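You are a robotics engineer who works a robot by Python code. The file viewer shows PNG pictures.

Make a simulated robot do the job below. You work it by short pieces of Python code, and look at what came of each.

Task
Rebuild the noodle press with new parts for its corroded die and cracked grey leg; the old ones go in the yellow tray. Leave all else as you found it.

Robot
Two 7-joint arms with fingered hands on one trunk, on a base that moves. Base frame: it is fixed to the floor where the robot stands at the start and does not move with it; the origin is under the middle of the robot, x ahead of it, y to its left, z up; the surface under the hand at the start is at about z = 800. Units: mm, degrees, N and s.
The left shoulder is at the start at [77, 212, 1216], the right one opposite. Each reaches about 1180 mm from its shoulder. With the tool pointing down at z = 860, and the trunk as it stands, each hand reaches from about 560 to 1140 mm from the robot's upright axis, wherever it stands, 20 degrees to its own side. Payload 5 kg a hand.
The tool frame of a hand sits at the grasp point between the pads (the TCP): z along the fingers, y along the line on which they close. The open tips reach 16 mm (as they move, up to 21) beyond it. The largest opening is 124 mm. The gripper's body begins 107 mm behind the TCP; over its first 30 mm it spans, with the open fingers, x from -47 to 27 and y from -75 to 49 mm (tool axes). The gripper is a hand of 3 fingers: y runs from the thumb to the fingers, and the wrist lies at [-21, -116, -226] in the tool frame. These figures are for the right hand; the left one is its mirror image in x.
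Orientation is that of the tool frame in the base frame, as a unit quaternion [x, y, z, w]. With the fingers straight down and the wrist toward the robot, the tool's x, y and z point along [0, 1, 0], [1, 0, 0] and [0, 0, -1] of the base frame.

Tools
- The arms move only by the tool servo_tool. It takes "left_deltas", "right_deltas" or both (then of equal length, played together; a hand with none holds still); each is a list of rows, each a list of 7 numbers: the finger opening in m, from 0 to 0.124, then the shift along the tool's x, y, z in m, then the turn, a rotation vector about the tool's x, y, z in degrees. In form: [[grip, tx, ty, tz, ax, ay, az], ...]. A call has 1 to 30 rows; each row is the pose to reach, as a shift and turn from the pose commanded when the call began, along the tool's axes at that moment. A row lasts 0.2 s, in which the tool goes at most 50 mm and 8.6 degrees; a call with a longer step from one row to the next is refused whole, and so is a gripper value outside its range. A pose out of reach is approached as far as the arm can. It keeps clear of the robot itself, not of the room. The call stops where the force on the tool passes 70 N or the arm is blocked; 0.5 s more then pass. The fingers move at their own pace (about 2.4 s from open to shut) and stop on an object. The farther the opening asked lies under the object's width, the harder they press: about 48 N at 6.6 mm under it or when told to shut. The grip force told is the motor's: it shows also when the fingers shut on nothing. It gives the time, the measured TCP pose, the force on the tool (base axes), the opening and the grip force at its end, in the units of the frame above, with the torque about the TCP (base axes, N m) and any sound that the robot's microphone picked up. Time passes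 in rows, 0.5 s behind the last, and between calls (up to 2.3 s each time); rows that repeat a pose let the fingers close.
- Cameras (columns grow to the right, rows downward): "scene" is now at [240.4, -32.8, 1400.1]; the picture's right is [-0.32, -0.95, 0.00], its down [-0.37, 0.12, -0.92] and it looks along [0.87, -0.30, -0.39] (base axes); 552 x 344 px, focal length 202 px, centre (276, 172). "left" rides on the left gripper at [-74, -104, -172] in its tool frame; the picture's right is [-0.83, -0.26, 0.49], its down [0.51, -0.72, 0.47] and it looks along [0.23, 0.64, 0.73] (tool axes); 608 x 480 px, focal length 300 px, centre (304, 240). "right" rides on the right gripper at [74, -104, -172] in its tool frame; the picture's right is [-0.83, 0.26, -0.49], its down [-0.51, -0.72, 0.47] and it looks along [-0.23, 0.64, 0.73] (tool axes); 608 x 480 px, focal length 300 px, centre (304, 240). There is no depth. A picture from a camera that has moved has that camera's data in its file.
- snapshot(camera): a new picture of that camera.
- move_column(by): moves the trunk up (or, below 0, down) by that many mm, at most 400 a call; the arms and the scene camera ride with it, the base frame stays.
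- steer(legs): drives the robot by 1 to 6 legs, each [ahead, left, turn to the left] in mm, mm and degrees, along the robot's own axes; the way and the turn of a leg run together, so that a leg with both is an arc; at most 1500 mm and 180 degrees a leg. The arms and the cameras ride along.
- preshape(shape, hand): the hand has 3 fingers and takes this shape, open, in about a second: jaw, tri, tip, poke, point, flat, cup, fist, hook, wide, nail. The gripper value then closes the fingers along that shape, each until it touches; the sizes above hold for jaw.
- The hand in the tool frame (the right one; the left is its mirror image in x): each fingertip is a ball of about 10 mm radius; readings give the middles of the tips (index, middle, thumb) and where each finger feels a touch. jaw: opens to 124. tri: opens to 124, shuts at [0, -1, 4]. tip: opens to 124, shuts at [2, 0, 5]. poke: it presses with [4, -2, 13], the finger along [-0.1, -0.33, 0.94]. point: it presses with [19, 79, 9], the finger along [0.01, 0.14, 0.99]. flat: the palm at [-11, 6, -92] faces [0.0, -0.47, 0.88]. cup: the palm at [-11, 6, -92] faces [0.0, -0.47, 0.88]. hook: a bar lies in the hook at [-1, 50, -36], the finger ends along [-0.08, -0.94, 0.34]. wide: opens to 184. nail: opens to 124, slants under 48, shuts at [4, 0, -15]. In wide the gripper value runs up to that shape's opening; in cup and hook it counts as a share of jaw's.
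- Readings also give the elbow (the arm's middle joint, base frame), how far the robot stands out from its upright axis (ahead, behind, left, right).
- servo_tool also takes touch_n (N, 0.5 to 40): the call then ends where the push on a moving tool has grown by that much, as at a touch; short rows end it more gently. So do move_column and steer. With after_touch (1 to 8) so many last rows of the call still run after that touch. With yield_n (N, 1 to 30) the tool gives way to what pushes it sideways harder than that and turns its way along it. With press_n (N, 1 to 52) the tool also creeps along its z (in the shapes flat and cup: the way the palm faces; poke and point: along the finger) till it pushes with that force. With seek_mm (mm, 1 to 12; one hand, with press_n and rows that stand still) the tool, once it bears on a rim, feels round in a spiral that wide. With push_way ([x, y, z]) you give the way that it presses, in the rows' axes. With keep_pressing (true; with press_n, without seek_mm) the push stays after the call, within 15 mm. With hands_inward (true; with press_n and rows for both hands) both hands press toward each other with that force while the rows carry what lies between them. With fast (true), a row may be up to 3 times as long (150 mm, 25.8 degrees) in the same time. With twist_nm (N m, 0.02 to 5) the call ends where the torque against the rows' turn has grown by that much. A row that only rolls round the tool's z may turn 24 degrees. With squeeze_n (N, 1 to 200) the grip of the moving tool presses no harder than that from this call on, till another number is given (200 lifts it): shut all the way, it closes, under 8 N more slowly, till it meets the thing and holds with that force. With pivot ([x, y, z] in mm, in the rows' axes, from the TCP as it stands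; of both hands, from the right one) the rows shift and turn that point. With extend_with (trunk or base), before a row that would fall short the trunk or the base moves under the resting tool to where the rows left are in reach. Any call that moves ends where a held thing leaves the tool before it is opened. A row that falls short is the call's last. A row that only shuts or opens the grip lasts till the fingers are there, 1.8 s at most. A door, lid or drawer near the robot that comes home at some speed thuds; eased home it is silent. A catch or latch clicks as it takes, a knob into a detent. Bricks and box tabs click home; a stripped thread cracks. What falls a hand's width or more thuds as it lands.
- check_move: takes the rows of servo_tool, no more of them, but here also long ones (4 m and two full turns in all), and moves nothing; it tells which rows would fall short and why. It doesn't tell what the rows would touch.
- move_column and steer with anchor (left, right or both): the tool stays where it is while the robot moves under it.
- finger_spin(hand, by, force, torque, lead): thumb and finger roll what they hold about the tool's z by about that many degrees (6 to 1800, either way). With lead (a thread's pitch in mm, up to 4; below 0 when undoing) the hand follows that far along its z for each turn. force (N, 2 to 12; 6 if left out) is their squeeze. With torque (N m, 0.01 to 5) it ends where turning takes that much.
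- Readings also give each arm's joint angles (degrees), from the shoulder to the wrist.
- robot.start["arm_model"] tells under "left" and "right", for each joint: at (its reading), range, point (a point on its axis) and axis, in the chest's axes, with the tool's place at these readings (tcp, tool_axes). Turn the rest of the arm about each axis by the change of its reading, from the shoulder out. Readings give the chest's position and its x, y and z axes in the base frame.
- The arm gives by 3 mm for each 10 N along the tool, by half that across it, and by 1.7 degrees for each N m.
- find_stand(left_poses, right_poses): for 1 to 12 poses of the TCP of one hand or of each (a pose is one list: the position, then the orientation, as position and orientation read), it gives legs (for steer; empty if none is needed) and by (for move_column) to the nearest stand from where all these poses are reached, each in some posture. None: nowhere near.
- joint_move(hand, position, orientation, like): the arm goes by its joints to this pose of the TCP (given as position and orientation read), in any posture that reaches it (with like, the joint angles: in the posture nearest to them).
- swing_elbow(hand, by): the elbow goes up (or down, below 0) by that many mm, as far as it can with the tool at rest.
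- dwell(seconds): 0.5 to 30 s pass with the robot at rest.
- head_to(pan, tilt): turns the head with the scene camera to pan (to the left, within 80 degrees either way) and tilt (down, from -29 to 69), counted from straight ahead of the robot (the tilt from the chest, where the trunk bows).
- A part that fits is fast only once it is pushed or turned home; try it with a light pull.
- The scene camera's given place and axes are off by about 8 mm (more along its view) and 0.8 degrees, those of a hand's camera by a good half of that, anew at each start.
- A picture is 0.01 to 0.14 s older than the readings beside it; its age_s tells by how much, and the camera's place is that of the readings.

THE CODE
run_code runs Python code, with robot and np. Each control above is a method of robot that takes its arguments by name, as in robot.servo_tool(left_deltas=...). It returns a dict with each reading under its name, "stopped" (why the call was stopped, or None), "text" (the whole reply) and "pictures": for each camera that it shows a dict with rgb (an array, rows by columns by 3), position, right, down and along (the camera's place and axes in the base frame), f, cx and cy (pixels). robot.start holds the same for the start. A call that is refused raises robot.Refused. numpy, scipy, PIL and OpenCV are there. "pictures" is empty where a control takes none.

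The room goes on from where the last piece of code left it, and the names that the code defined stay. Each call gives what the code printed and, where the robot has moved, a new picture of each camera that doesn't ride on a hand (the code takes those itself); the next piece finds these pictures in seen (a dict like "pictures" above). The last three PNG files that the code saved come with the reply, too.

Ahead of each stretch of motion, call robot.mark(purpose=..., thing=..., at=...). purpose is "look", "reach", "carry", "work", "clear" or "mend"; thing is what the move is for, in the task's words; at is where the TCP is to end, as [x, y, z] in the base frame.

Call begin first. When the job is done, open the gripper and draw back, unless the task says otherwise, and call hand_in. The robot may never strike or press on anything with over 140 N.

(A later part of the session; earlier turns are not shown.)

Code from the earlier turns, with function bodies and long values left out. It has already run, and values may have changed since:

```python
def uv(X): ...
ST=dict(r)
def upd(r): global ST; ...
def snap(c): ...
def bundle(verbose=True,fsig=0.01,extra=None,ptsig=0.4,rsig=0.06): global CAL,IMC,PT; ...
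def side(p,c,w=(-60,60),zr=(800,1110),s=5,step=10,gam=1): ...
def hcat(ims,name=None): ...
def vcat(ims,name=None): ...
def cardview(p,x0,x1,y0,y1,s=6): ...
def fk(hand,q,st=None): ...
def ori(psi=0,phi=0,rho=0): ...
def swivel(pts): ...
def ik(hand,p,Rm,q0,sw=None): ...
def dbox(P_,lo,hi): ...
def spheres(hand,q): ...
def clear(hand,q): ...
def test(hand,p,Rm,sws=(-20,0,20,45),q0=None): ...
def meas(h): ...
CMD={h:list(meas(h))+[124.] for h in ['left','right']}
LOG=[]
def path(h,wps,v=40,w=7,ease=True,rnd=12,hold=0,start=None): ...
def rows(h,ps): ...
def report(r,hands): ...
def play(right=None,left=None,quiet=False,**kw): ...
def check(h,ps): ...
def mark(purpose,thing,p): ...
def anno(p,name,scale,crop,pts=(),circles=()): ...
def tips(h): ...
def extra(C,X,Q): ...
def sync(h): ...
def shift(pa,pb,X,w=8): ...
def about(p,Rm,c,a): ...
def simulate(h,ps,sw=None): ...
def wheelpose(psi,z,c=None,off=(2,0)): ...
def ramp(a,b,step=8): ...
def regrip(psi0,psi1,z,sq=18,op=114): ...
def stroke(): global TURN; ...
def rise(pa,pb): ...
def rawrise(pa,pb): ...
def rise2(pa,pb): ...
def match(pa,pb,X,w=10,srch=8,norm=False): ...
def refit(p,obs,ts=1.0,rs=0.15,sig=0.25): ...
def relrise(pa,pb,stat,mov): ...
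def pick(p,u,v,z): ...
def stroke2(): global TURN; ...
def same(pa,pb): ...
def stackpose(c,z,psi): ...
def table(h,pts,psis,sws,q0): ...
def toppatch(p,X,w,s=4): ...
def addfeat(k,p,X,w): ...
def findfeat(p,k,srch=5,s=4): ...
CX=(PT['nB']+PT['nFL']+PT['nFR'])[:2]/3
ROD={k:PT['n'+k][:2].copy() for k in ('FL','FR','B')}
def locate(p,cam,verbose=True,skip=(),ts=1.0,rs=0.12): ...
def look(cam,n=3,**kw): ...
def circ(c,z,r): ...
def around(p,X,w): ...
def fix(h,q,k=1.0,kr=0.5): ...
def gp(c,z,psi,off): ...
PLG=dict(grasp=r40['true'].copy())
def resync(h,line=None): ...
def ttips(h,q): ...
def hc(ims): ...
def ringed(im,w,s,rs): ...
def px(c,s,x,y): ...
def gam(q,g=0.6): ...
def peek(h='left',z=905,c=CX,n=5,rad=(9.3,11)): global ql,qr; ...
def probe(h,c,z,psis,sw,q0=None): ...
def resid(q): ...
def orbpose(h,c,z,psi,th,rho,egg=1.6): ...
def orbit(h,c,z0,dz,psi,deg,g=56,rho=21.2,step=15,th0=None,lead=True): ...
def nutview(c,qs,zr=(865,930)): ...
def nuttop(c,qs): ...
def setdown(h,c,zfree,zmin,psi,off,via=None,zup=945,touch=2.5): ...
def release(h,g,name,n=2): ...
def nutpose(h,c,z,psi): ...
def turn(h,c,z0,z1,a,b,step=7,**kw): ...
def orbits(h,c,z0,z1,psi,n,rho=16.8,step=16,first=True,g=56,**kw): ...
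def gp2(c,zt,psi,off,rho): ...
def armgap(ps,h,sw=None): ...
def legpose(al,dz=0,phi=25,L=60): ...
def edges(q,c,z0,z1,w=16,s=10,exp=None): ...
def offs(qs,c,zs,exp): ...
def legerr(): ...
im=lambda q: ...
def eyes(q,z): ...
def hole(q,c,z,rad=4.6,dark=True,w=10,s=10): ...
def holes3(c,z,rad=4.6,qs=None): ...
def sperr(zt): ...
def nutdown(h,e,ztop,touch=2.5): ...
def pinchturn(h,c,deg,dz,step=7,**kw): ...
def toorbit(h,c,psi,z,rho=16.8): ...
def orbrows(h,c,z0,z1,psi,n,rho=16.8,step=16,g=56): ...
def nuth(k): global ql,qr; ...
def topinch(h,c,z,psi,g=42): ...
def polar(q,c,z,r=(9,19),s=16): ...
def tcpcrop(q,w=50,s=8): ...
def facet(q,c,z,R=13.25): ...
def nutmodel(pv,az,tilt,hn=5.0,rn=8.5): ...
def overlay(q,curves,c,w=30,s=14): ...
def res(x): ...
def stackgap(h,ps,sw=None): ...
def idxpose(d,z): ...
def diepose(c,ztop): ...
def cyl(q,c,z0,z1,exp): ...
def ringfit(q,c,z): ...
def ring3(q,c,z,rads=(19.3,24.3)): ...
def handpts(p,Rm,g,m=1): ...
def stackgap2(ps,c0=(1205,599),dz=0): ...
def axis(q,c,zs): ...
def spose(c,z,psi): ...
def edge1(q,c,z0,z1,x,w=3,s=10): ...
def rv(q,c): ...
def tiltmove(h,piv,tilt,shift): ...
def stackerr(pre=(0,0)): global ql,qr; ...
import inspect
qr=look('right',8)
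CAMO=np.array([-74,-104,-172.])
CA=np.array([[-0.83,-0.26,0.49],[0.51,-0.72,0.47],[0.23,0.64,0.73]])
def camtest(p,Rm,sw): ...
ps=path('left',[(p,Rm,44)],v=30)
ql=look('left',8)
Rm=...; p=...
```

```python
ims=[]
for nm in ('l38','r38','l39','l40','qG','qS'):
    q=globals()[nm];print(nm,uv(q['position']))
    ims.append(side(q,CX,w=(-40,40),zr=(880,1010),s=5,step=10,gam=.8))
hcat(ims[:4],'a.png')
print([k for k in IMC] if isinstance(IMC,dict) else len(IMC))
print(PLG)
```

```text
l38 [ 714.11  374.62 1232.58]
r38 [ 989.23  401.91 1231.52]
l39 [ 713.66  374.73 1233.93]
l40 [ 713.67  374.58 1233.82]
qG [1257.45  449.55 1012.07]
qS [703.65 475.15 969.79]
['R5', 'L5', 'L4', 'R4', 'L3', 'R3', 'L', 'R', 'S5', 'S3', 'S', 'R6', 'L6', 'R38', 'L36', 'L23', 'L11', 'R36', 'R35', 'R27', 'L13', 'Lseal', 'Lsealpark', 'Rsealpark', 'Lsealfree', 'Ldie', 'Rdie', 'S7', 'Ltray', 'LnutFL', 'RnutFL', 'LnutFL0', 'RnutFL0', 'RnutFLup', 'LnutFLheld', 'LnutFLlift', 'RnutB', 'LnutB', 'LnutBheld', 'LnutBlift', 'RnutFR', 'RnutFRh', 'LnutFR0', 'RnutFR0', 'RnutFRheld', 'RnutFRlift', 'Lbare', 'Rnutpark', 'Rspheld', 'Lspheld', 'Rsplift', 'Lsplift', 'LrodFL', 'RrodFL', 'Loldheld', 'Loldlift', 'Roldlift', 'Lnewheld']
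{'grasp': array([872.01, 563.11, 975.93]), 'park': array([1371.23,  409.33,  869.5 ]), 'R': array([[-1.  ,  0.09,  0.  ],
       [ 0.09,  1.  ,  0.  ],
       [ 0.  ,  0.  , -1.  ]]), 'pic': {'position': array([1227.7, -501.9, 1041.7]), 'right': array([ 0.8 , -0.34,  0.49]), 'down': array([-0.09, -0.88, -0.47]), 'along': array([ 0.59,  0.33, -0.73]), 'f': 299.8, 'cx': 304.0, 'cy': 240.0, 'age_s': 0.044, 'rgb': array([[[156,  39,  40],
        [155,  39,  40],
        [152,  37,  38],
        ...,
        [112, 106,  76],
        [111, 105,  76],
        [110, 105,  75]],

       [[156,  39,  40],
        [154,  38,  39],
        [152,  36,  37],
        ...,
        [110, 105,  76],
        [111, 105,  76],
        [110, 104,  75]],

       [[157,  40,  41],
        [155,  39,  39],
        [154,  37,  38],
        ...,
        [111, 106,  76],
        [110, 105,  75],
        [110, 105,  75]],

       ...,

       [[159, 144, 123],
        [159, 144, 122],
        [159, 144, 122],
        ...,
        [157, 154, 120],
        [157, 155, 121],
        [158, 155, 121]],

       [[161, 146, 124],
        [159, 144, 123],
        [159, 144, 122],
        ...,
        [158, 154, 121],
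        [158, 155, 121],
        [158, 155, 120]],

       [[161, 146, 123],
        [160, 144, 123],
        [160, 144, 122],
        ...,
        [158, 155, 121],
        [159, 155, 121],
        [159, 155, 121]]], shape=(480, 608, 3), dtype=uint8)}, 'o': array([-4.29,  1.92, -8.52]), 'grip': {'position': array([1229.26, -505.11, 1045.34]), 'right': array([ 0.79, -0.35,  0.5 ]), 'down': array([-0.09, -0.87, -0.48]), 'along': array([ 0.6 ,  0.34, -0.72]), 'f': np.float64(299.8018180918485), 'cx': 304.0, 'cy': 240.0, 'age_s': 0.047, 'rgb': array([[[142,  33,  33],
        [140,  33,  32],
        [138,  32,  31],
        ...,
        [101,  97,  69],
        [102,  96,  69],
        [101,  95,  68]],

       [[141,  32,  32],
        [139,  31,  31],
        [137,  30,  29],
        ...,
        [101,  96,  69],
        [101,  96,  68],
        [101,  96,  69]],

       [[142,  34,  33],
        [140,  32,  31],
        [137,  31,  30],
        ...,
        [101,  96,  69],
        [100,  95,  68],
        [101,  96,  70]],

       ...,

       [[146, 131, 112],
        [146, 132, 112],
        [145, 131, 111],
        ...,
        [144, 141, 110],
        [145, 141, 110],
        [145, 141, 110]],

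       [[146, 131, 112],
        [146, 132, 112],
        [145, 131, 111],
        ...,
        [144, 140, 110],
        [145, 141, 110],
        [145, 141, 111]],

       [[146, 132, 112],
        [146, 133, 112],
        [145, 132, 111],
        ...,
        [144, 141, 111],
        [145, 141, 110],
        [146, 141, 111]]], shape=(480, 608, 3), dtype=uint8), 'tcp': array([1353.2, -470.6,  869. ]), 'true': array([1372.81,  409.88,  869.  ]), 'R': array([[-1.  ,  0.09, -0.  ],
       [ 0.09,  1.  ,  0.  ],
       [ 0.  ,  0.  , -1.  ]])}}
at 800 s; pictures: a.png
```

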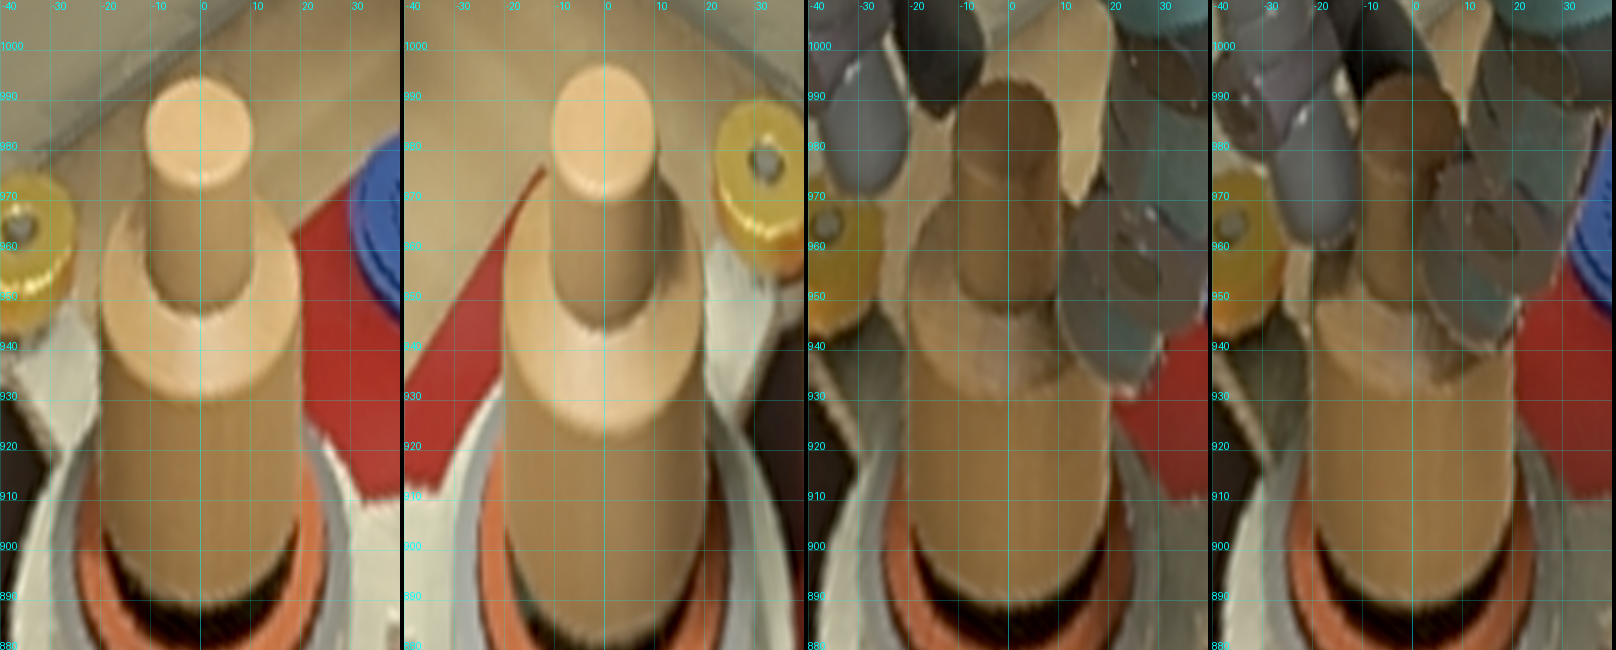

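```python
a=anno(gam(qr),None,5,(0,200,220,400))
b=anno(gam(ql),None,3.4,(120,140,400,434))
hcat([a,b],'a.png')
for h,t,g,st in [(l[0],l[1],l[5]['left_finger_gap'],l[5]) for l in LOG if l[0]=='left' and l[5]['left_shape']=='nail'][::3]:
    print(t,g,st['left_fingertips'][0],st['left_fingertips'][2])
```

```text
203.8 40.3 [-4.1, 29.1, -15.3] [-2.9, -30.6, -16.2]
208.8 38.9 [-4.1, 29.1, -15.4] [-2.7, -30.0, -16.1]
216.0 38.5 [-4.1, 29.1, -15.4] [-2.7, -30.0, -16.1]
223.0 17.8 [-4.9, 19.3, -13.6] [-2.9, -19.6, -15.0]
230.2 5.5 [-6.6, 13.0, -14.0] [-2.8, -13.7, -16.2]
237.9 39.7 [-4.9, 30.4, -13.8] [-3.3, -30.8, -16.1]
734.8 50.0 [-3.8, 33.2, -12.8] [-3.0, -32.1, -15.0]
738.8 39.2 [-3.6, 29.9, -13.6] [-3.5, -31.3, -16.1]
746.0 44.6 [-4.7, 32.3, -14.2] [-1.6, -34.0, -16.0]
at 800 s; pictures: none, as the robot has not moved
```

```python
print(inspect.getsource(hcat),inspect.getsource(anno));print(a.size,b.size)
import os;print(os.getcwd(),os.listdir('.'))
hcat([a,b],'b.png')
```

```text
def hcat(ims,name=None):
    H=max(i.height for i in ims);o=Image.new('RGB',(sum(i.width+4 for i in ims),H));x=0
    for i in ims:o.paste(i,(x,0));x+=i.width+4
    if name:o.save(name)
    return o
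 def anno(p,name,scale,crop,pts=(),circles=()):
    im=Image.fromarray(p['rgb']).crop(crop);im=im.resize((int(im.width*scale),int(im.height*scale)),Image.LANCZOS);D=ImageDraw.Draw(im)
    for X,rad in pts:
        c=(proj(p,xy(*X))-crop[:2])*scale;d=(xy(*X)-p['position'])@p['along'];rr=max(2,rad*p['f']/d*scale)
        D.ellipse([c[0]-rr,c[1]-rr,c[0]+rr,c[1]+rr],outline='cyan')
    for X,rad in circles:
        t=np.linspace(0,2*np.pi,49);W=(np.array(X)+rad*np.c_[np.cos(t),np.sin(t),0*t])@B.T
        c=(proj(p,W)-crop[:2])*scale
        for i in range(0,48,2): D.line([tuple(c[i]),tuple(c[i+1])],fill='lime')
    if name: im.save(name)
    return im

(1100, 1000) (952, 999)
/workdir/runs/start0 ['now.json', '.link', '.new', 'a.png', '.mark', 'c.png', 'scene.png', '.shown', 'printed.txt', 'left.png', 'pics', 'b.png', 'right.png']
at 800 s; pictures: none, as the robot has not moved
```

View /workdir/runs/start0/b.png

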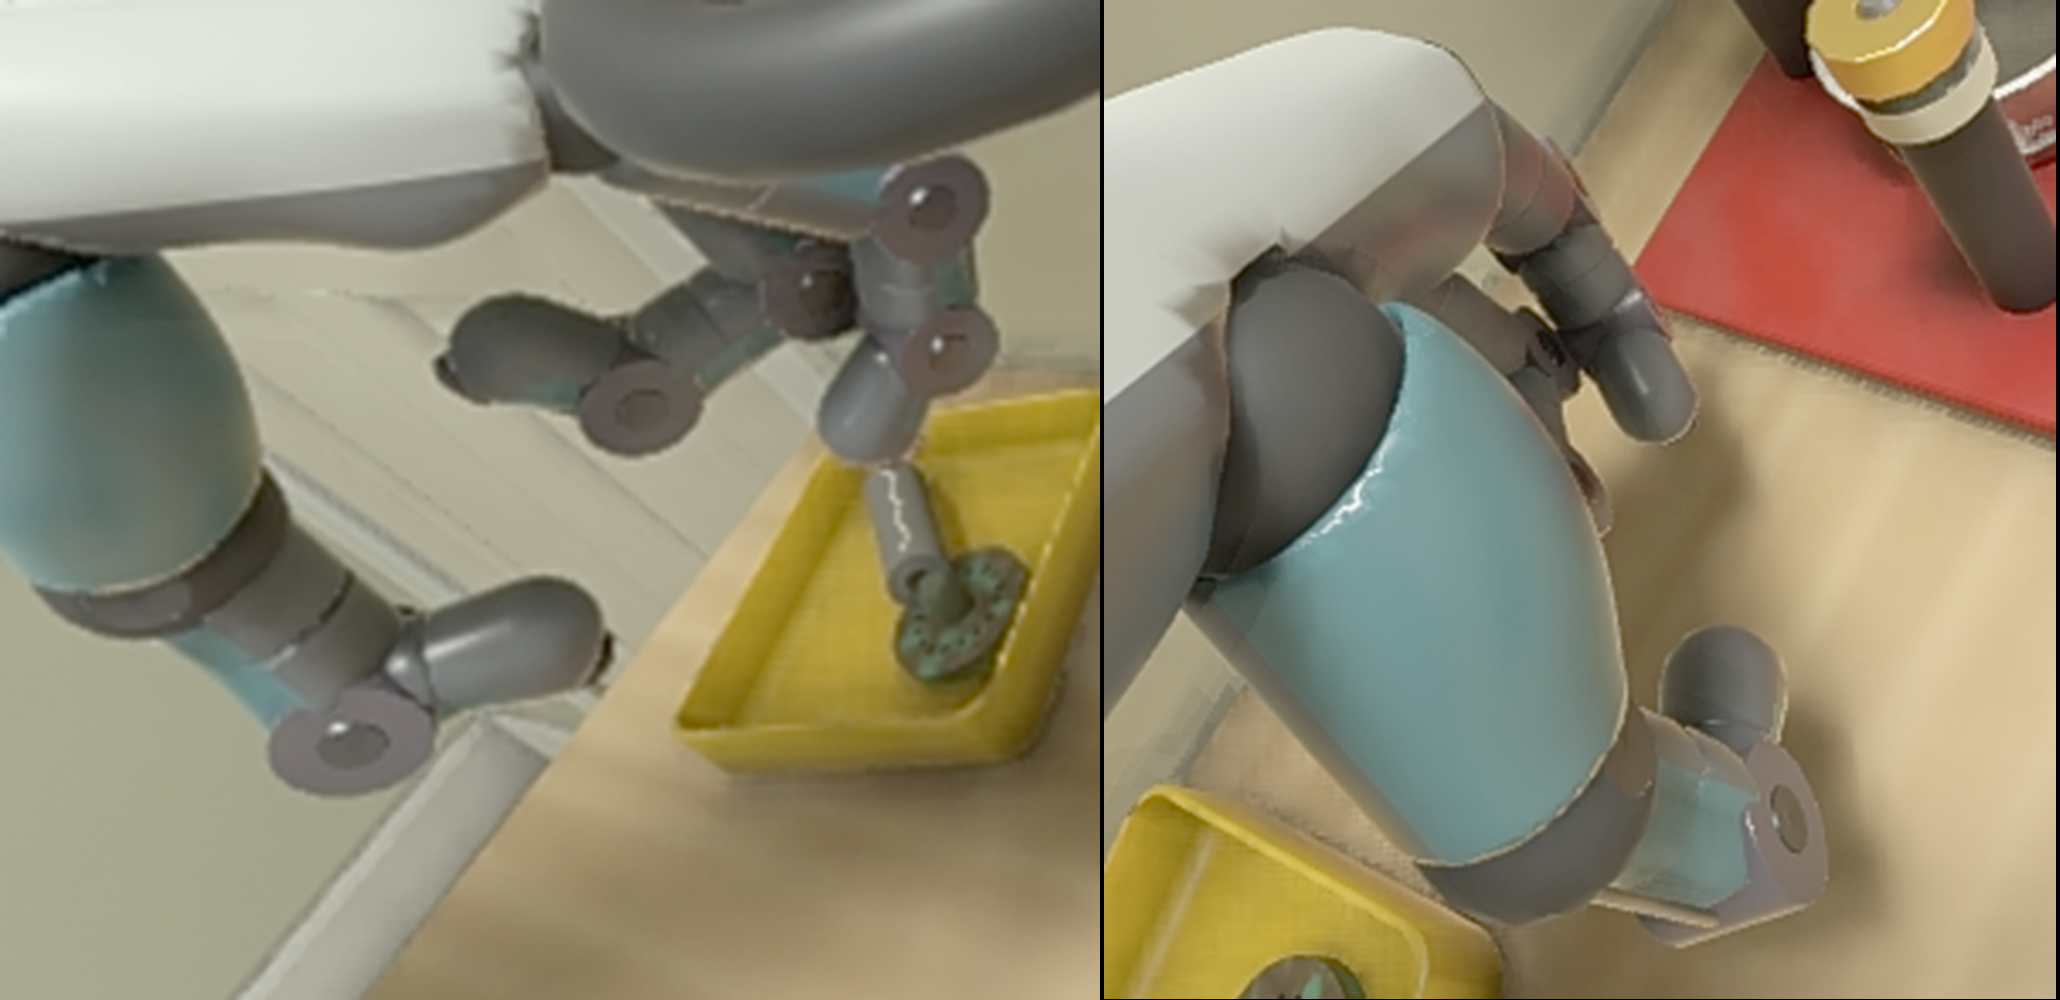

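```python
R0=ori(-35);t0=np.array([713.28,545.03,983.24])
def bpt(px,x):
    px=np.array(px)/5+[0,200];d=uv(np.array(qr['along'])+np.array(qr['right'])*(px[0]-qr['cx'])/qr['f']+np.array(qr['down'])*(px[1]-qr['cy'])/qr['f']);o=R0.T@(uv(qr['position'])-t0);d=R0.T@d
    return o+d*(x-o[0])/d[0]
for nm,px,x in (('th tip',(535,640),-2),('th hinge',(352,743),-13),('th mcp',(160,540),-2),('th base',(80,330),0),('ix tip',(872,410),-5),('ix dip',(950,350),-15),('ix pip',(932,205),-16),('mid tip',(515,350),12.6),('mid dip',(640,408),3),('mid pip',(812,292),4),('palm edge',(400,245),-10),('knuckle',(545,120),-20)):
    print(nm,bpt(px,x).round(0))
```

```text
th tip [ -2. -34. -15.]
th hinge [-13. -58. -26.]
th mcp [ -2. -53. -68.]
th base [   0.  -36. -100.]
ix tip [ -5.  34. -16.]
ix dip [-15.  53. -23.]
ix pip [-16.  67. -50.]
mid tip [ 13.  -4. -57.]
mid dip [  3.   5. -39.]
mid pip [  4.  39. -38.]
palm edge [-10.   4. -90.]
knuckle [-20.  33. -98.]
at 800 s; pictures: none, as the robot has not moved
```

```python
def nailpts(p,Rm,g=44):
    d=(g-44)/2
    N=dict(tt=((-2,-34-d,-15),10),th=((-2,-59-d,-26),12.5),tm=((-2,-56-d,-47),13),tc=((-2,-53-d/2,-68),19),tb=((0,-36,-100),23),it=((-5,33+d,-15),10),id=((-5,53+d,-23),11.5),ip=((-6,67+d,-50),12),ik=((-8,33,-98),20),mt=((13,-4,-57),10),md=((13,5,-39),11.5),mm=((13,22,-38),11),mp=((14,39,-38),12),pa=((-8,0,-112),24),pb=((15,0,-112),24))
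    return list(N),np.array([p+Rm@np.array(c) for c,r in N.values()]),np.array([r for c,r in N.values()])
def cylgap(c,r,c0,R_,z0,z1):
    d=np.hypot(c[:,0]-c0[0],c[:,1]-c0[1]);return np.hypot(np.maximum(d-R_,0),np.maximum(0,np.maximum(z0-c[:,2],c[:,2]-z1)))-r
def gaps(p,Rm,g,cb,pc):
    n,c,r=nailpts(p,Rm,g);o={}
    for nm,a in dict(collar=(CX,37,cb,cb+18),barrel=(CX,25,cb,cb+80),lid=(CX,30.5,cb+80,cb+105),seat=(CX,30,880,903),FL=(ROD['FL'],13,880,905.5),Bk=(ROD['B'],13,880,905.5)).items():
        v=cylgap(c,r,*a);o[nm]=(n[v.argmin()],int(round(v.min())))
    v=cylgap(c,r,pc,20.35,914,954);v[[0,5]]=99;o['plg']=(n[v.argmin()],int(round(v.min())))
    c2,r2=handpts(meas('right')[0]+[0,0,cb-946],meas('right')[1],40);v=(np.linalg.norm(c[:,None]-c2[None],axis=2)-r[:,None]-r2[None]).min(1);o['rh']=(n[v.argmin()],int(round(v.min())))
    return o
def pinchpose(c,z,psi,phi,short=0):
    Rm=ori(psi,phi);f=np.array([np.cos(np.radians(psi)),np.sin(np.radians(psi)),0])
    return np.array([c[0],c[1],z])-short*f-Rm@np.array([-3.5,-0.7,-15]),Rm
pc=CX+[1.2,6.8]
for psi in (-15,-25,-35):
  for phi in (-35,-42,-50):
    p,Rm=pinchpose(pc,924,psi,phi,3)
    print(psi,phi,camtest(p,Rm,40)[2:]);print('    ',gaps(p,Rm,44,946,pc));print('    ',gaps(p,Rm,44,958,pc))
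```

```text
-15 -35 (np.float64(0.0), {'card': 64, 'shelf': 196, 'brk': 230, 'wall': 88, 'low': 953}, [93, 22, -126, 63, 164, -13, -19])
     {'collar': ('mt', -6), 'barrel': ('md', 3), 'lid': ('pa', 8), 'seat': ('tt', 10), 'FL': ('th', 25), 'Bk': ('id', 14), 'plg': ('md', -1), 'rh': ('ik', 2)}
     {'collar': ('mt', 0), 'barrel': ('pa', 7), 'lid': ('pa', 17), 'seat': ('tt', 10), 'FL': ('th', 25), 'Bk': ('id', 14), 'plg': ('md', -1), 'rh': ('pa', 6)}
-15 -42 (np.float64(0.1), {'card': 40, 'shelf': 225, 'brk': 257, 'wall': 86, 'low': 946}, [87, 25, -116, 60, 164, -18, -22])
     {'collar': ('mt', -3), 'barrel': ('md', 6), 'lid': ('pa', 20), 'seat': ('tt', 10), 'FL': ('th', 24), 'Bk': ('id', 14), 'plg': ('md', 0), 'rh': ('ik', 11)}
     {'collar': ('tc', 5), 'barrel': ('mt', 14), 'lid': ('pa', 28), 'seat': ('tt', 10), 'FL': ('th', 24), 'Bk': ('id', 14), 'plg': ('md', 0), 'rh': ('ik', 16)}
-15 -50 (np.float64(0.1), {'card': 14, 'shelf': 258, 'brk': 289, 'wall': 84, 'low': 936}, [80, 26, -105, 56, 164, -25, -25])
     {'collar': ('mt', 2), 'barrel': ('md', 10), 'lid': ('pa', 34), 'seat': ('tt', 10), 'FL': ('th', 22), 'Bk': ('mp', 12), 'plg': ('md', 1), 'rh': ('ik', 21)}
     {'collar': ('tc', 8), 'barrel': ('mt', 19), 'lid': ('pa', 42), 'seat': ('tt', 10), 'FL': ('th', 22), 'Bk': ('mp', 12), 'plg': ('md', 1), 'rh': ('ik', 27)}
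-25 -35 (np.float64(0.1), {'card': 65, 'shelf': 199, 'brk': 230, 'wall': 79, 'low': 953}, [89, 21, -121, 55, 164, -26, -29])
     {'collar': ('mt', -4), 'barrel': ('md', 4), 'lid': ('pa', 9), 'seat': ('tt', 10), 'FL': ('th', 19), 'Bk': ('id', 15), 'plg': ('md', -1), 'rh': ('pa', 1)}
     {'collar': ('mt', 1), 'barrel': ('pa', 8), 'lid': ('pa', 18), 'seat': ('tt', 10), 'FL': ('th', 19), 'Bk': ('id', 15), 'plg': ('md', -1), 'rh': ('pa', 2)}
-25 -42 (np.float64(0.1), {'card': 44, 'shelf': 224, 'brk': 253, 'wall': 76, 'low': 946}, [84, 22, -112, 51, 164, -33, -30])
     {'collar': ('mt', -2), 'barrel': ('md', 7), 'lid': ('pa', 21), 'seat': ('tt', 10), 'FL': ('th', 18), 'Bk': ('mp', 13), 'plg': ('md', 0), 'rh': ('ik', 10)}
     {'collar': ('tc', 6), 'barrel': ('mt', 15), 'lid': ('pa', 29), 'seat': ('tt', 10), 'FL': ('th', 18), 'Bk': ('mp', 13), 'plg': ('md', 0), 'rh': ('pa', 13)}
-25 -50 (np.float64(0.1), {'card': 23, 'shelf': 253, 'brk': 272, 'wall': 73, 'low': 936}, [79, 21, -104, 45, 164, -40, -31])
     {'collar': ('mt', 3), 'barrel': ('md', 11), 'lid': ('pa', 35), 'seat': ('tt', 10), 'FL': ('th', 16), 'Bk': ('mp', 9), 'plg': ('md', 1), 'rh': ('ik', 20)}
     {'collar': ('tc', 9), 'barrel': ('mt', 20), 'lid': ('pa', 43), 'seat': ('tt', 10), 'FL': ('th', 16), 'Bk': ('mp', 9), 'plg': ('md', 1), 'rh': ('pa', 25)}
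-35 -35 (np.float64(0.1), {'card': 68, 'shelf': 201, 'brk': 229, 'wall': 72, 'low': 953}, [86, 18, -117, 45, 164, -40, -37])
     {'collar': ('mt', -3), 'barrel': ('md', 4), 'lid': ('pa', 10), 'seat': ('tt', 10), 'FL': ('th', 15), 'Bk': ('mp', 15), 'plg': ('md', -1), 'rh': ('pa', -3)}
     {'collar': ('mt', 1), 'barrel': ('pa', 9), 'lid': ('pa', 18), 'seat': ('tt', 10), 'FL': ('th', 15), 'Bk': ('mp', 15), 'plg': ('md', -1), 'rh': ('pa', -1)}
-35 -42 (np.float64(0.1), {'card': 49, 'shelf': 224, 'brk': 245, 'wall': 68, 'low': 946}, [82, 16, -110, 37, 164, -48, -37])
     {'collar': ('mt', 0), 'barrel': ('md', 7), 'lid': ('pa', 22), 'seat': ('tt', 10), 'FL': ('th', 14), 'Bk': ('mp', 12), 'plg': ('md', 0), 'rh': ('pa', 7)}
     {'collar': ('tc', 7), 'barrel': ('mt', 15), 'lid': ('pa', 30), 'seat': ('tt', 10), 'FL': ('th', 14), 'Bk': ('mp', 12), 'plg': ('md', 0), 'rh': ('pa', 10)}
-35 -50 (np.float64(0.1), {'card': 22, 'shelf': 251, 'brk': 252, 'wall': 63, 'low': 936}, [78, 13, -103, 26, 164, -58, -38])
     {'collar': ('mt', 4), 'barrel': ('md', 11), 'lid': ('pa', 35), 'seat': ('tt', 10), 'FL': ('th', 13), 'Bk': ('mp', 8), 'plg': ('md', 1), 'rh': ('pa', 18)}
     {'collar': ('tc', 10), 'barrel': ('mt', 21), 'lid': ('pa', 43), 'seat': ('tt', 10), 'FL': ('th', 13), 'Bk': ('mp', 8), 'plg': ('md', 1), 'rh': ('pa', 22)}
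at 800 s; pictures: none, as the robot has not moved
```

```python
TOF=np.array([-3.0,-0.5,4.0])
def tippose(c,z,psi=-20,phi=-41,short=0):
    Rm=ori(psi,phi);f=np.array([np.cos(np.radians(psi)),np.sin(np.radians(psi)),0])
    return np.array([c[0],c[1],z])-short*f-Rm@TOF,Rm
pc=CX+[1.2,6.8]
p1,R1=tippose(pc,940,short=62)
p0=CMD['left'][0]
for pp in (p1,tippose(pc,921,short=3)[0]):
    for sw in (15,25,35): print(sw,camtest(pp,R1,sw))
ps=path('left',[(p0+[15,8,85],ori(-33,-12),70),(p1,R1,50)],v=25,w=6,start=[p0,CMD['left'][1],124])
simulate('left',ps);armgap(ps,'left')
print(np.round([x[0] for x in ps]))
```

```text
15 (array([ 725.,  516., 1119.]), [(375, 316), (422, 245)], np.float64(0.0), {'card': 74, 'shelf': 208, 'brk': 226, 'wall': 57, 'low': 977}, [84, 27, -106, 52, 152, -33, -22])
25 (array([ 725.,  516., 1119.]), [(375, 316), (422, 245)], np.float64(0.0), {'card': 82, 'shelf': 197, 'brk': 224, 'wall': 57, 'low': 977}, [87, 26, -114, 52, 164, -32, -27])
35 (array([ 725.,  516., 1119.]), [(375, 316), (422, 245)], np.float64(0.1), {'card': 82, 'shelf': 197, 'brk': 224, 'wall': 57, 'low': 977}, [87, 26, -114, 52, 164, -32, -27])
15 (array([ 780.,  496., 1100.]), [(311, 315), (343, 229)], np.float64(0.0), {'card': 45, 'shelf': 224, 'brk': 255, 'wall': 77, 'low': 958}, [83, 26, -107, 57, 150, -27, -18])
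25 (array([ 780.,  496., 1100.]), [(311, 315), (343, 229)], np.float64(0.0), {'card': 56, 'shelf': 211, 'brk': 243, 'wall': 77, 'low': 958}, [87, 24, -116, 57, 164, -26, -26])
35 (array([ 780.,  496., 1100.]), [(311, 315), (343, 229)], np.float64(0.1), {'card': 56, 'shelf': 211, 'brk': 242, 'wall': 77, 'low': 958}, [87, 24, -116, 57, 164, -26, -26])
left n 12 worst {'card': 52, 'shelf': 172, 'brk': 207, 'wall': 57, 'low': 920} ikerr 0.0 qend [  87.   26. -114.   52.  164.  -32.  -27.]
gap to other arm 141
[[723. 553. 856.]
 [726. 554. 870.]
 [729. 556. 888.]
 [732. 557. 905.]
 [736. 559. 922.]
 [744. 563. 932.]
 [756. 569. 935.]
 [770. 575. 936.]
 [783. 581. 938.]
 [797. 586. 939.]
 [808. 591. 940.]
 [814. 594. 941.]]
at 800 s; pictures: none, as the robot has not moved
```

```python
mark('mend','plunger of the noodle press',p1)
upd(robot.preshape(shape='tip',hand='left'));CMD['left'][2]=124
ps=path('left',[(p0+[15,8,85],ori(-33,-12),70),(p1,R1,50)],v=25,w=6)
pr=path('right',[(CMD['right'][0]+[0,0,15],None,None)],v=3)
print(CMD['right'][2])
r=play(left=ps,right=pr)
ql=look('left',6);qr=look('right',6);print(ql['true'],qr['true'])
hcat([anno(gam(ql),None,1.6,(0,0,608,480)),anno(gam(qr),None,1.6,(0,0,608,480))],'a.png')
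hcat([side(ql,CX,w=(-55,55),zr=(860,1000),s=7,step=10,gam=.7),anno(gam(qr),None,4,(20,200,280,440))],'b.png')
```

```text
0.0
t 804.2 stopped None
  > right_touch: [[6.4, 23.9, 3.3], [-15.1, 21.4, 4.7], [-1.7, -24.8, 3.6]]
  > left joints allow a turn about the tool's z of: [30.0, -100.0]
  > right joints allow a turn about the tool's z of: [130.0, -10.0]
right pos [ 876.43  564.41 1013.9 ] -cmd [0.6  0.35 4.22] rot [0.4, 0.28, -0.0] F [ 0.61 -0.67 -9.1 ] T [-0.01, -0.01, -0.04] gap 39.2 grip 28.4
   tips [[6.6, 29.3, 5.0], [-16.6, 28.7, 5.7], [-0.3, -32.3, 2.5]] q [57, 29, -52, 77, -104, 37, -142] sw -33 {'card': 63, 'shelf': 238, 'brk': 256, 'wall': 106, 'low': 1036} chest [ 881.58 -286.55 1382.  ]
left pos [811.3  594.37 941.1 ] -cmd [-2.39  0.39  0.05] rot [0.0, 0.39, -0.22] F [0.86 0.   0.5 ] T [-0.03, -0.01, -0.02] gap 50.6 grip 0.1
   tips [[0.8, 33.5, 5.7], [12.6, -4.6, -56.7], [0.4, -35.3, 3.0]] q [78, 28, -91, 52, 133, -37, -13] sw 2 {'card': 60, 'shelf': 227, 'brk': 227, 'wall': 58, 'low': 978} chest [ 881.58 -286.55 1382.  ]
locate left 3 res 0.03 tcp corr [-0.46 -0.05 -0.14] rot [-0.02, -0.02, 0.01]
locate right 3 res 0.25 tcp corr [-0.7   0.34 -0.01] rot [0.02, -0.07, -0.01]
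[810.84 594.33 940.96] [ 875.73  564.75 1013.89]
at 804 s; pictures: scene, a.png, b.png
```

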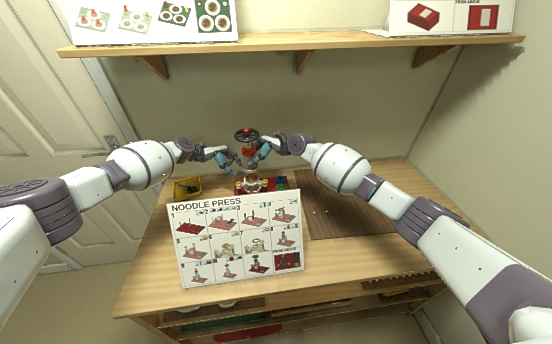

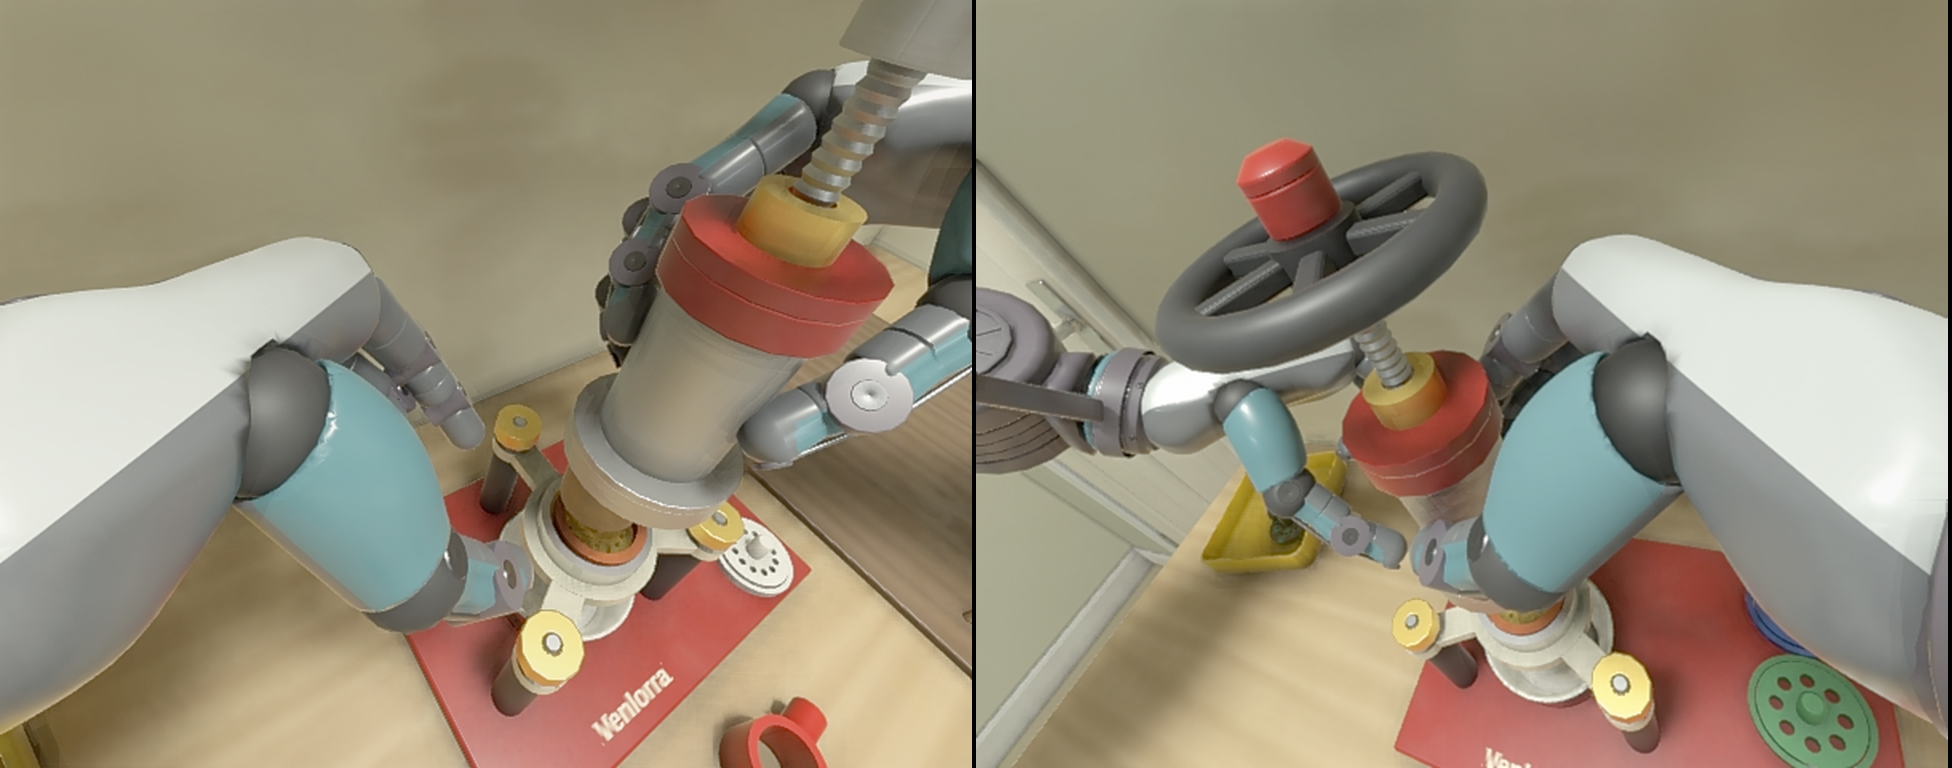

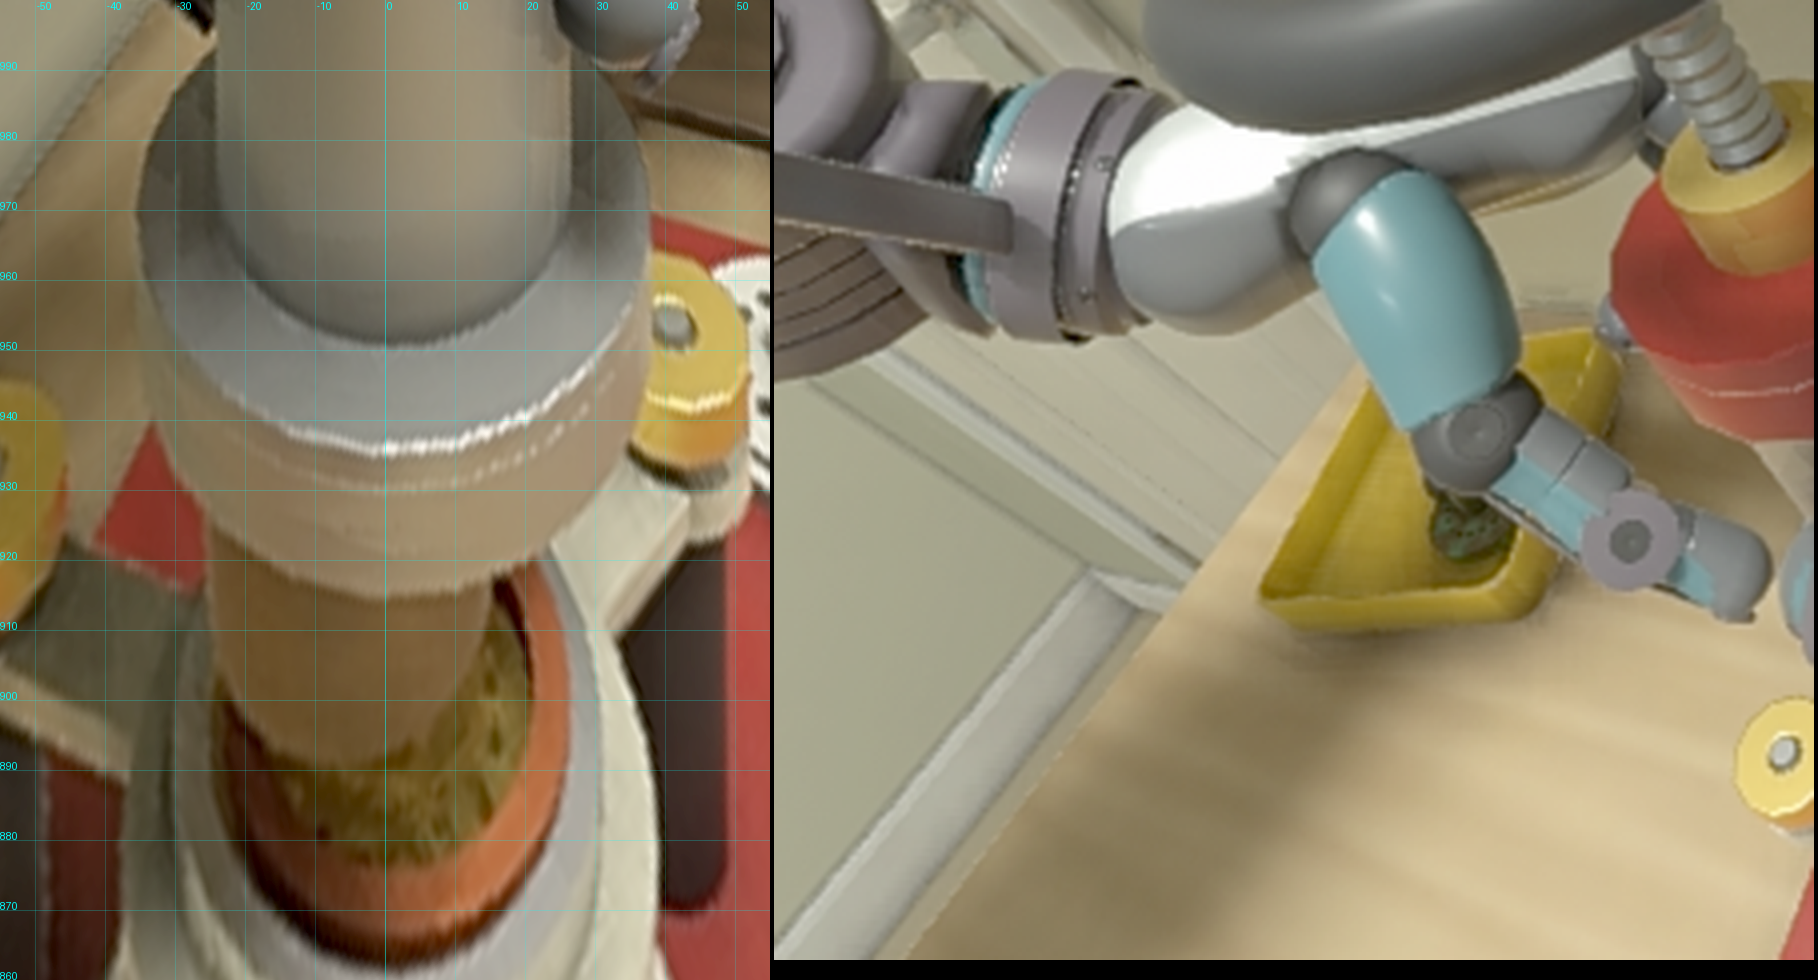

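```python
R0=ql['R'];t0=ql['true']
def bpt(px,x):
    px=(np.array(px)-[774,0])/4+[20,200];d=uv(np.array(qr['along'])+np.array(qr['right'])*(px[0]-qr['cx'])/qr['f']+np.array(qr['down'])*(px[1]-qr['cy'])/qr['f']);o=R0.T@(uv(qr['position'])-t0);d=R0.T@d
    return o+d*(x-o[0])/d[0]
for nm,px,x in (('th tip',(1727,560),0),('th hinge',(1630,540),-11),('th mcp',(1478,432),-12),('mcp inner',(1535,395),0),('link inner',(1600,445),0),('th base',(1345,205),-5)):
    print(nm,bpt(px,x).round(0))
TOF=np.array([0.6,-0.9,4.3])
def nailpts(p,Rm,g=50):
    d=(g-50)/2
    N=dict(tt=((0,-35-d,3),10),th=((0,-46-d*.8,-21),12),tm=((0,-50-d*.6,-42),12),tc=((0,-52-d*.4,-64),17),tb=((0,-36,-100),23),it=((1,33.5+d,5.7),10),id=((0,43+d*.8,-13),11),im=((0,48+d*.7,-27),11),ip=((-2,53+d*.6,-42),12),ik=((-8,33,-98),20),mt=((13,-4,-57),10),md=((13,5,-39),11.5),mm=((13,22,-38),11),mp=((14,39,-38),12),pa=((-8,0,-112),24),pb=((15,0,-112),24))
    return list(N),np.array([p+Rm@np.array(c) for c,r in N.values()]),np.array([r for c,r in N.values()])
pc=CX+[1.3,6.1]
for c,g in ((pc,50),(pc,41),(CX,41)):
    p,Rm=tippose(c,921.5,short=2);print(gaps(p,Rm,g,961.5,c))
for sw in (-10,0,10): print(sw,camtest(p,Rm,sw))
```

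```text
th tip [  0. -36.   2.]
th hinge [-11. -48. -20.]
th mcp [-12. -54. -63.]
mcp inner [  0. -38. -60.]
link inner [  0. -36. -40.]
th base [  -5.  -36. -123.]
{'collar': ('md', 5), 'barrel': ('md', 12), 'lid': ('pa', 26), 'seat': ('tt', 10), 'FL': ('th', 28), 'Bk': ('it', 15), 'plg': ('md', 8), 'rh': ('pa', 24)}
{'collar': ('tm', 4), 'barrel': ('md', 12), 'lid': ('pa', 26), 'seat': ('it', 8), 'FL': ('th', 28), 'Bk': ('it', 18), 'plg': ('md', 8), 'rh': ('pa', 24)}
{'collar': ('md', 4), 'barrel': ('md', 10), 'lid': ('pa', 25), 'seat': ('it', 7), 'FL': ('th', 27), 'Bk': ('id', 22), 'plg': ('md', 8), 'rh': ('ik', 22)}
-10 (array([ 782.,  488., 1103.]), [(302, 311), (329, 226)], np.float64(0.0), {'card': 6, 'shelf': 264, 'brk': 273, 'wall': 85, 'low': 961}, [71, 27, -79, 59, 113, -36, 0])
0 (array([ 782.,  488., 1103.]), [(302, 311), (329, 226)], np.float64(0.0), {'card': 22, 'shelf': 250, 'brk': 272, 'wall': 85, 'low': 961}, [76, 28, -90, 59, 125, -31, -4])
10 (array([ 782.,  488., 1103.]), [(302, 311), (329, 226)], np.float64(0.0), {'card': 38, 'shelf': 232, 'brk': 263, 'wall': 85, 'low': 961}, [81, 27, -102, 59, 140, -27, -11])
at 804 s; pictures: none, as the robot has not moved
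```

```python
mark('mend','plunger of the noodle press',tippose(pc,921.5,short=2)[0])
r=upd(robot.swing_elbow(hand='left',by=50));report(r,['left'])
ql=look('left',4);fix('left',ql)
p2,R2=tippose(pc,921.5,short=14)
ps=path('left',[(tippose(pc,923,short=36)[0],R2,52),(p2,R2,52,8)],v=12)
r=play(left=ps)
def two(z=925,wl=60):
    global ql,qr
    ql=look('left',6);qr=look('right',6);T=ttips('left',ql)
    print('L true',ql['true'],'cmd',CMD['left'][0],'tips mid-CX',(T[0]+T[2])/2-np.r_[CX,0],'R true',qr['true'],'FR',uv(ST['right_wrist_force']),ST['left_touch'])
    hcat([side(ql,CX,w=(-55,55),zr=(860,1000),s=7,step=10,gam=.7),anno(gam(ql),None,490/wl,around(ql,(CX[0],CX[1],z),wl))],'a.png')
two()
```

```text
t 805.5 stopped None
  > right_touch: [[6.2, 23.2, 2.4], [-15.1, 22.8, 4.8], [-1.0, -24.7, 3.4]]
left pos [810.89 592.72 941.9 ] -cmd [-2.8  -1.27  0.85] rot [0.0, 0.39, -0.22] F [ 0.68 -1.11 -0.1 ] T [0.02, -0.01, -0.01] gap 50.6 grip 0.0
   tips [[0.8, 33.5, 5.7], [12.6, -4.6, -56.7], [0.4, -35.3, 3.0]] q [86, 27, -111, 52, 158, -33, -24] sw 19 {'card': 80, 'shelf': 201, 'brk': 224, 'wall': 59, 'low': 977} chest [ 881.48 -286.75 1382.2 ]
locate left 3 res 0.06 tcp corr [-0.66  0.23 -0.16] rot [-0.01, -0.04, 0.02]
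t 808.3 stopped None
  > right_touch: [[6.6, 23.0, 3.0], [-14.6, 23.0, 5.4], [-0.6, -24.4, 2.3]]
  > left joints allow a turn about the tool's z of: [40.0, -110.0]
left pos [863.29 575.28 923.8 ] -cmd [ 1.9  -1.1  -1.34] rot [-0.2, -0.01, -0.19] F [-0.5   0.01 -0.3 ] T [-0.0, -0.03, -0.06] gap 51.8 grip 0.1
   tips [[0.3, 34.4, 4.3], [12.6, -4.6, -56.7], [-0.1, -37.2, 3.0]] q [81, 26, -101, 56, 143, -30, -14] sw 10 {'card': 41, 'shelf': 230, 'brk': 259, 'wall': 74, 'low': 960} chest [ 881.35 -286.23 1381.8 ]
locate left 2 res 0.04 tcp corr [-0.39  0.12 -0.09] rot [-0.01, -0.02, 0.01]
locate right 3 res 0.23 tcp corr [-1.04 -1.78 -1.06] rot [-0.07, -0.07, 0.06]
L true [862.91 575.4  923.71] cmd [861.4  576.39 925.14] tips mid-CX [-10.57   9.44 920.9 ] R true [ 874.77  562.3  1013.14] FR [ 0.92 -0.08 -8.1 ] [[-3.2, 24.3, -6.2], None, [-3.6, -23.9, -6.1]]
at 808 s; pictures: scene, a.png
```

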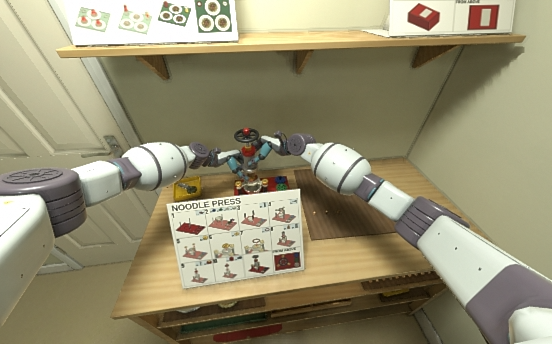

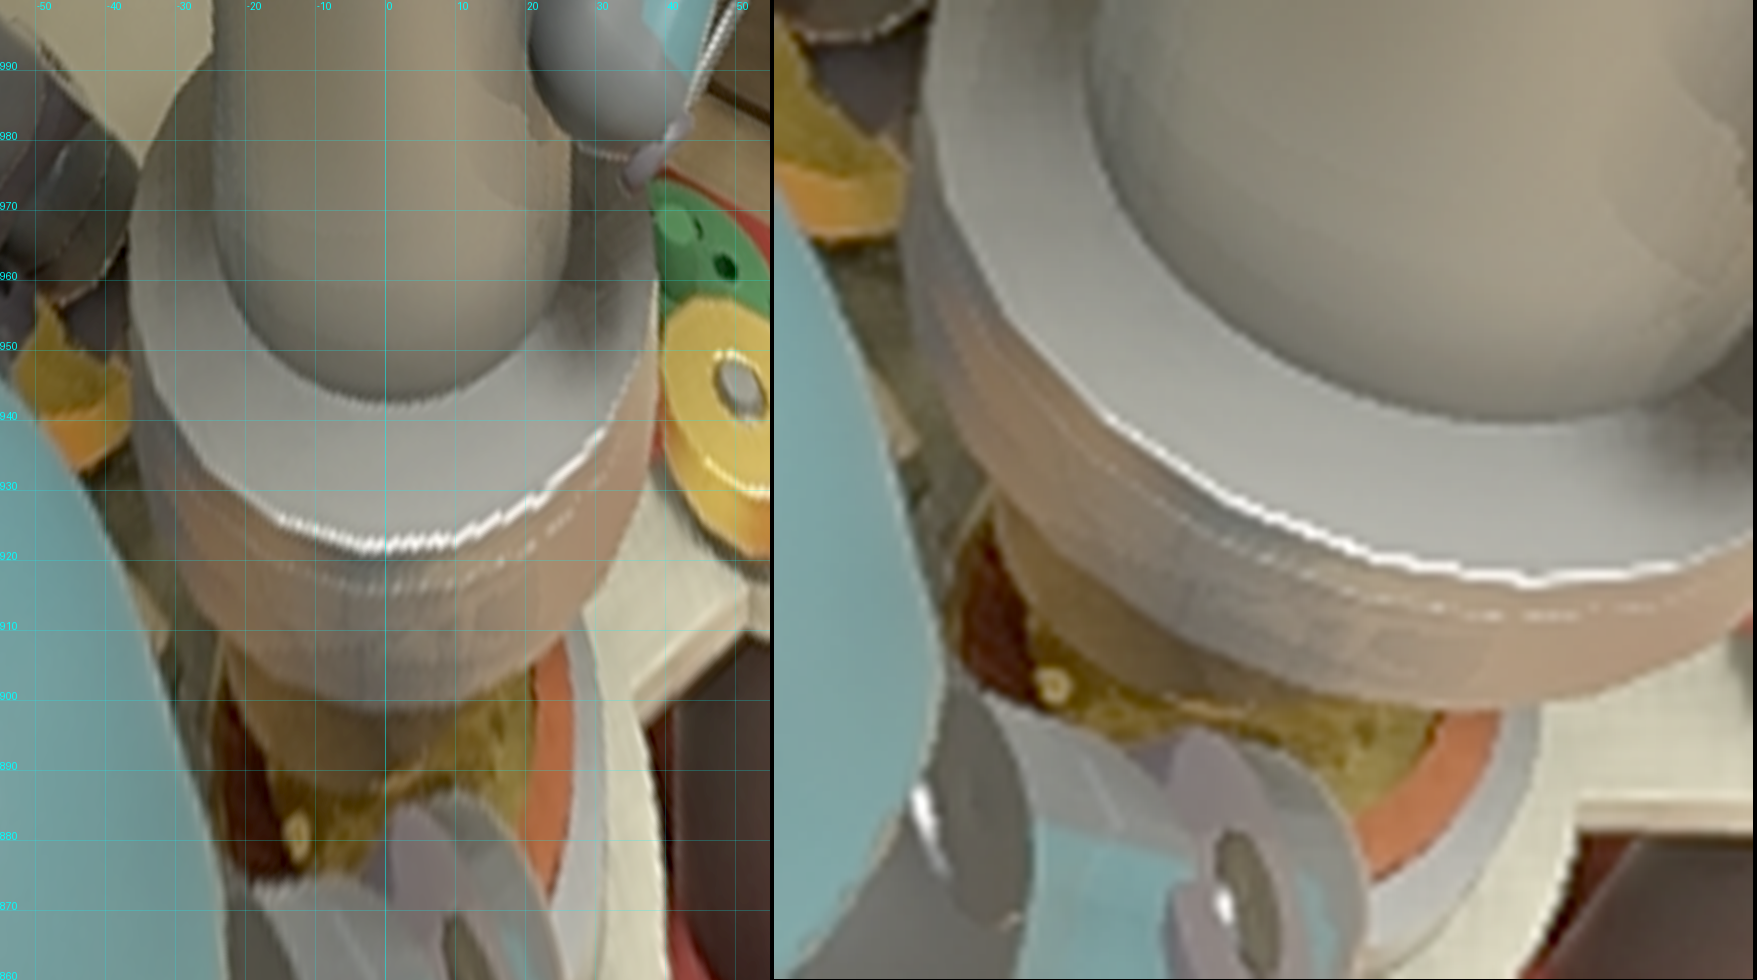

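```python
ST['left_touch']=None
T=ttips('left',ql);mid=(T[0]+T[2])/2
d=np.r_[CX+[-0.8,6.6],921.2]-mid
r=play(left=path('left',[(CMD['left'][0]+d,None,52)],v=4),touch_n=2.5)
two()
```

```text
t 809.7 stopped None
  > right_touch: [[6.2, 22.3, 2.7], [-15.3, 23.2, 5.1], [-0.7, -25.4, 3.4]]
  > left joints allow a turn about the tool's z of: [40.0, -110.0]
left pos [872.66 574.77 924.3 ] -cmd [ 1.5   1.22 -1.14] rot [-0.2, -0.01, -0.19] F [-0.45  0.29  0.  ] T [-0.03, 0.0, 0.01] gap 51.8 grip 0.0
   tips [[0.3, 34.4, 4.3], [12.6, -4.6, -56.7], [-0.1, -37.2, 3.0]] q [81, 26, -100, 57, 140, -29, -12] sw 9 {'card': 38, 'shelf': 231, 'brk': 260, 'wall': 77, 'low': 961} chest [ 881.48 -286.75 1382.2 ]
locate left 2 res 0.03 tcp corr [0.57 0.08 0.26] rot [0.03, 0.02, -0.02]
locate right 3 res 0.29 tcp corr [-1.13 -1.91 -1.11] rot [-0.07, -0.08, 0.06]
L true [873.23 574.84 924.56] cmd [871.17 573.55 925.44] tips mid-CX [ -0.24   8.88 921.74] R true [ 874.67  562.17 1013.39] FR [-0.05 -0.78 -8.6 ] None
at 810 s; pictures: scene, a.png
```

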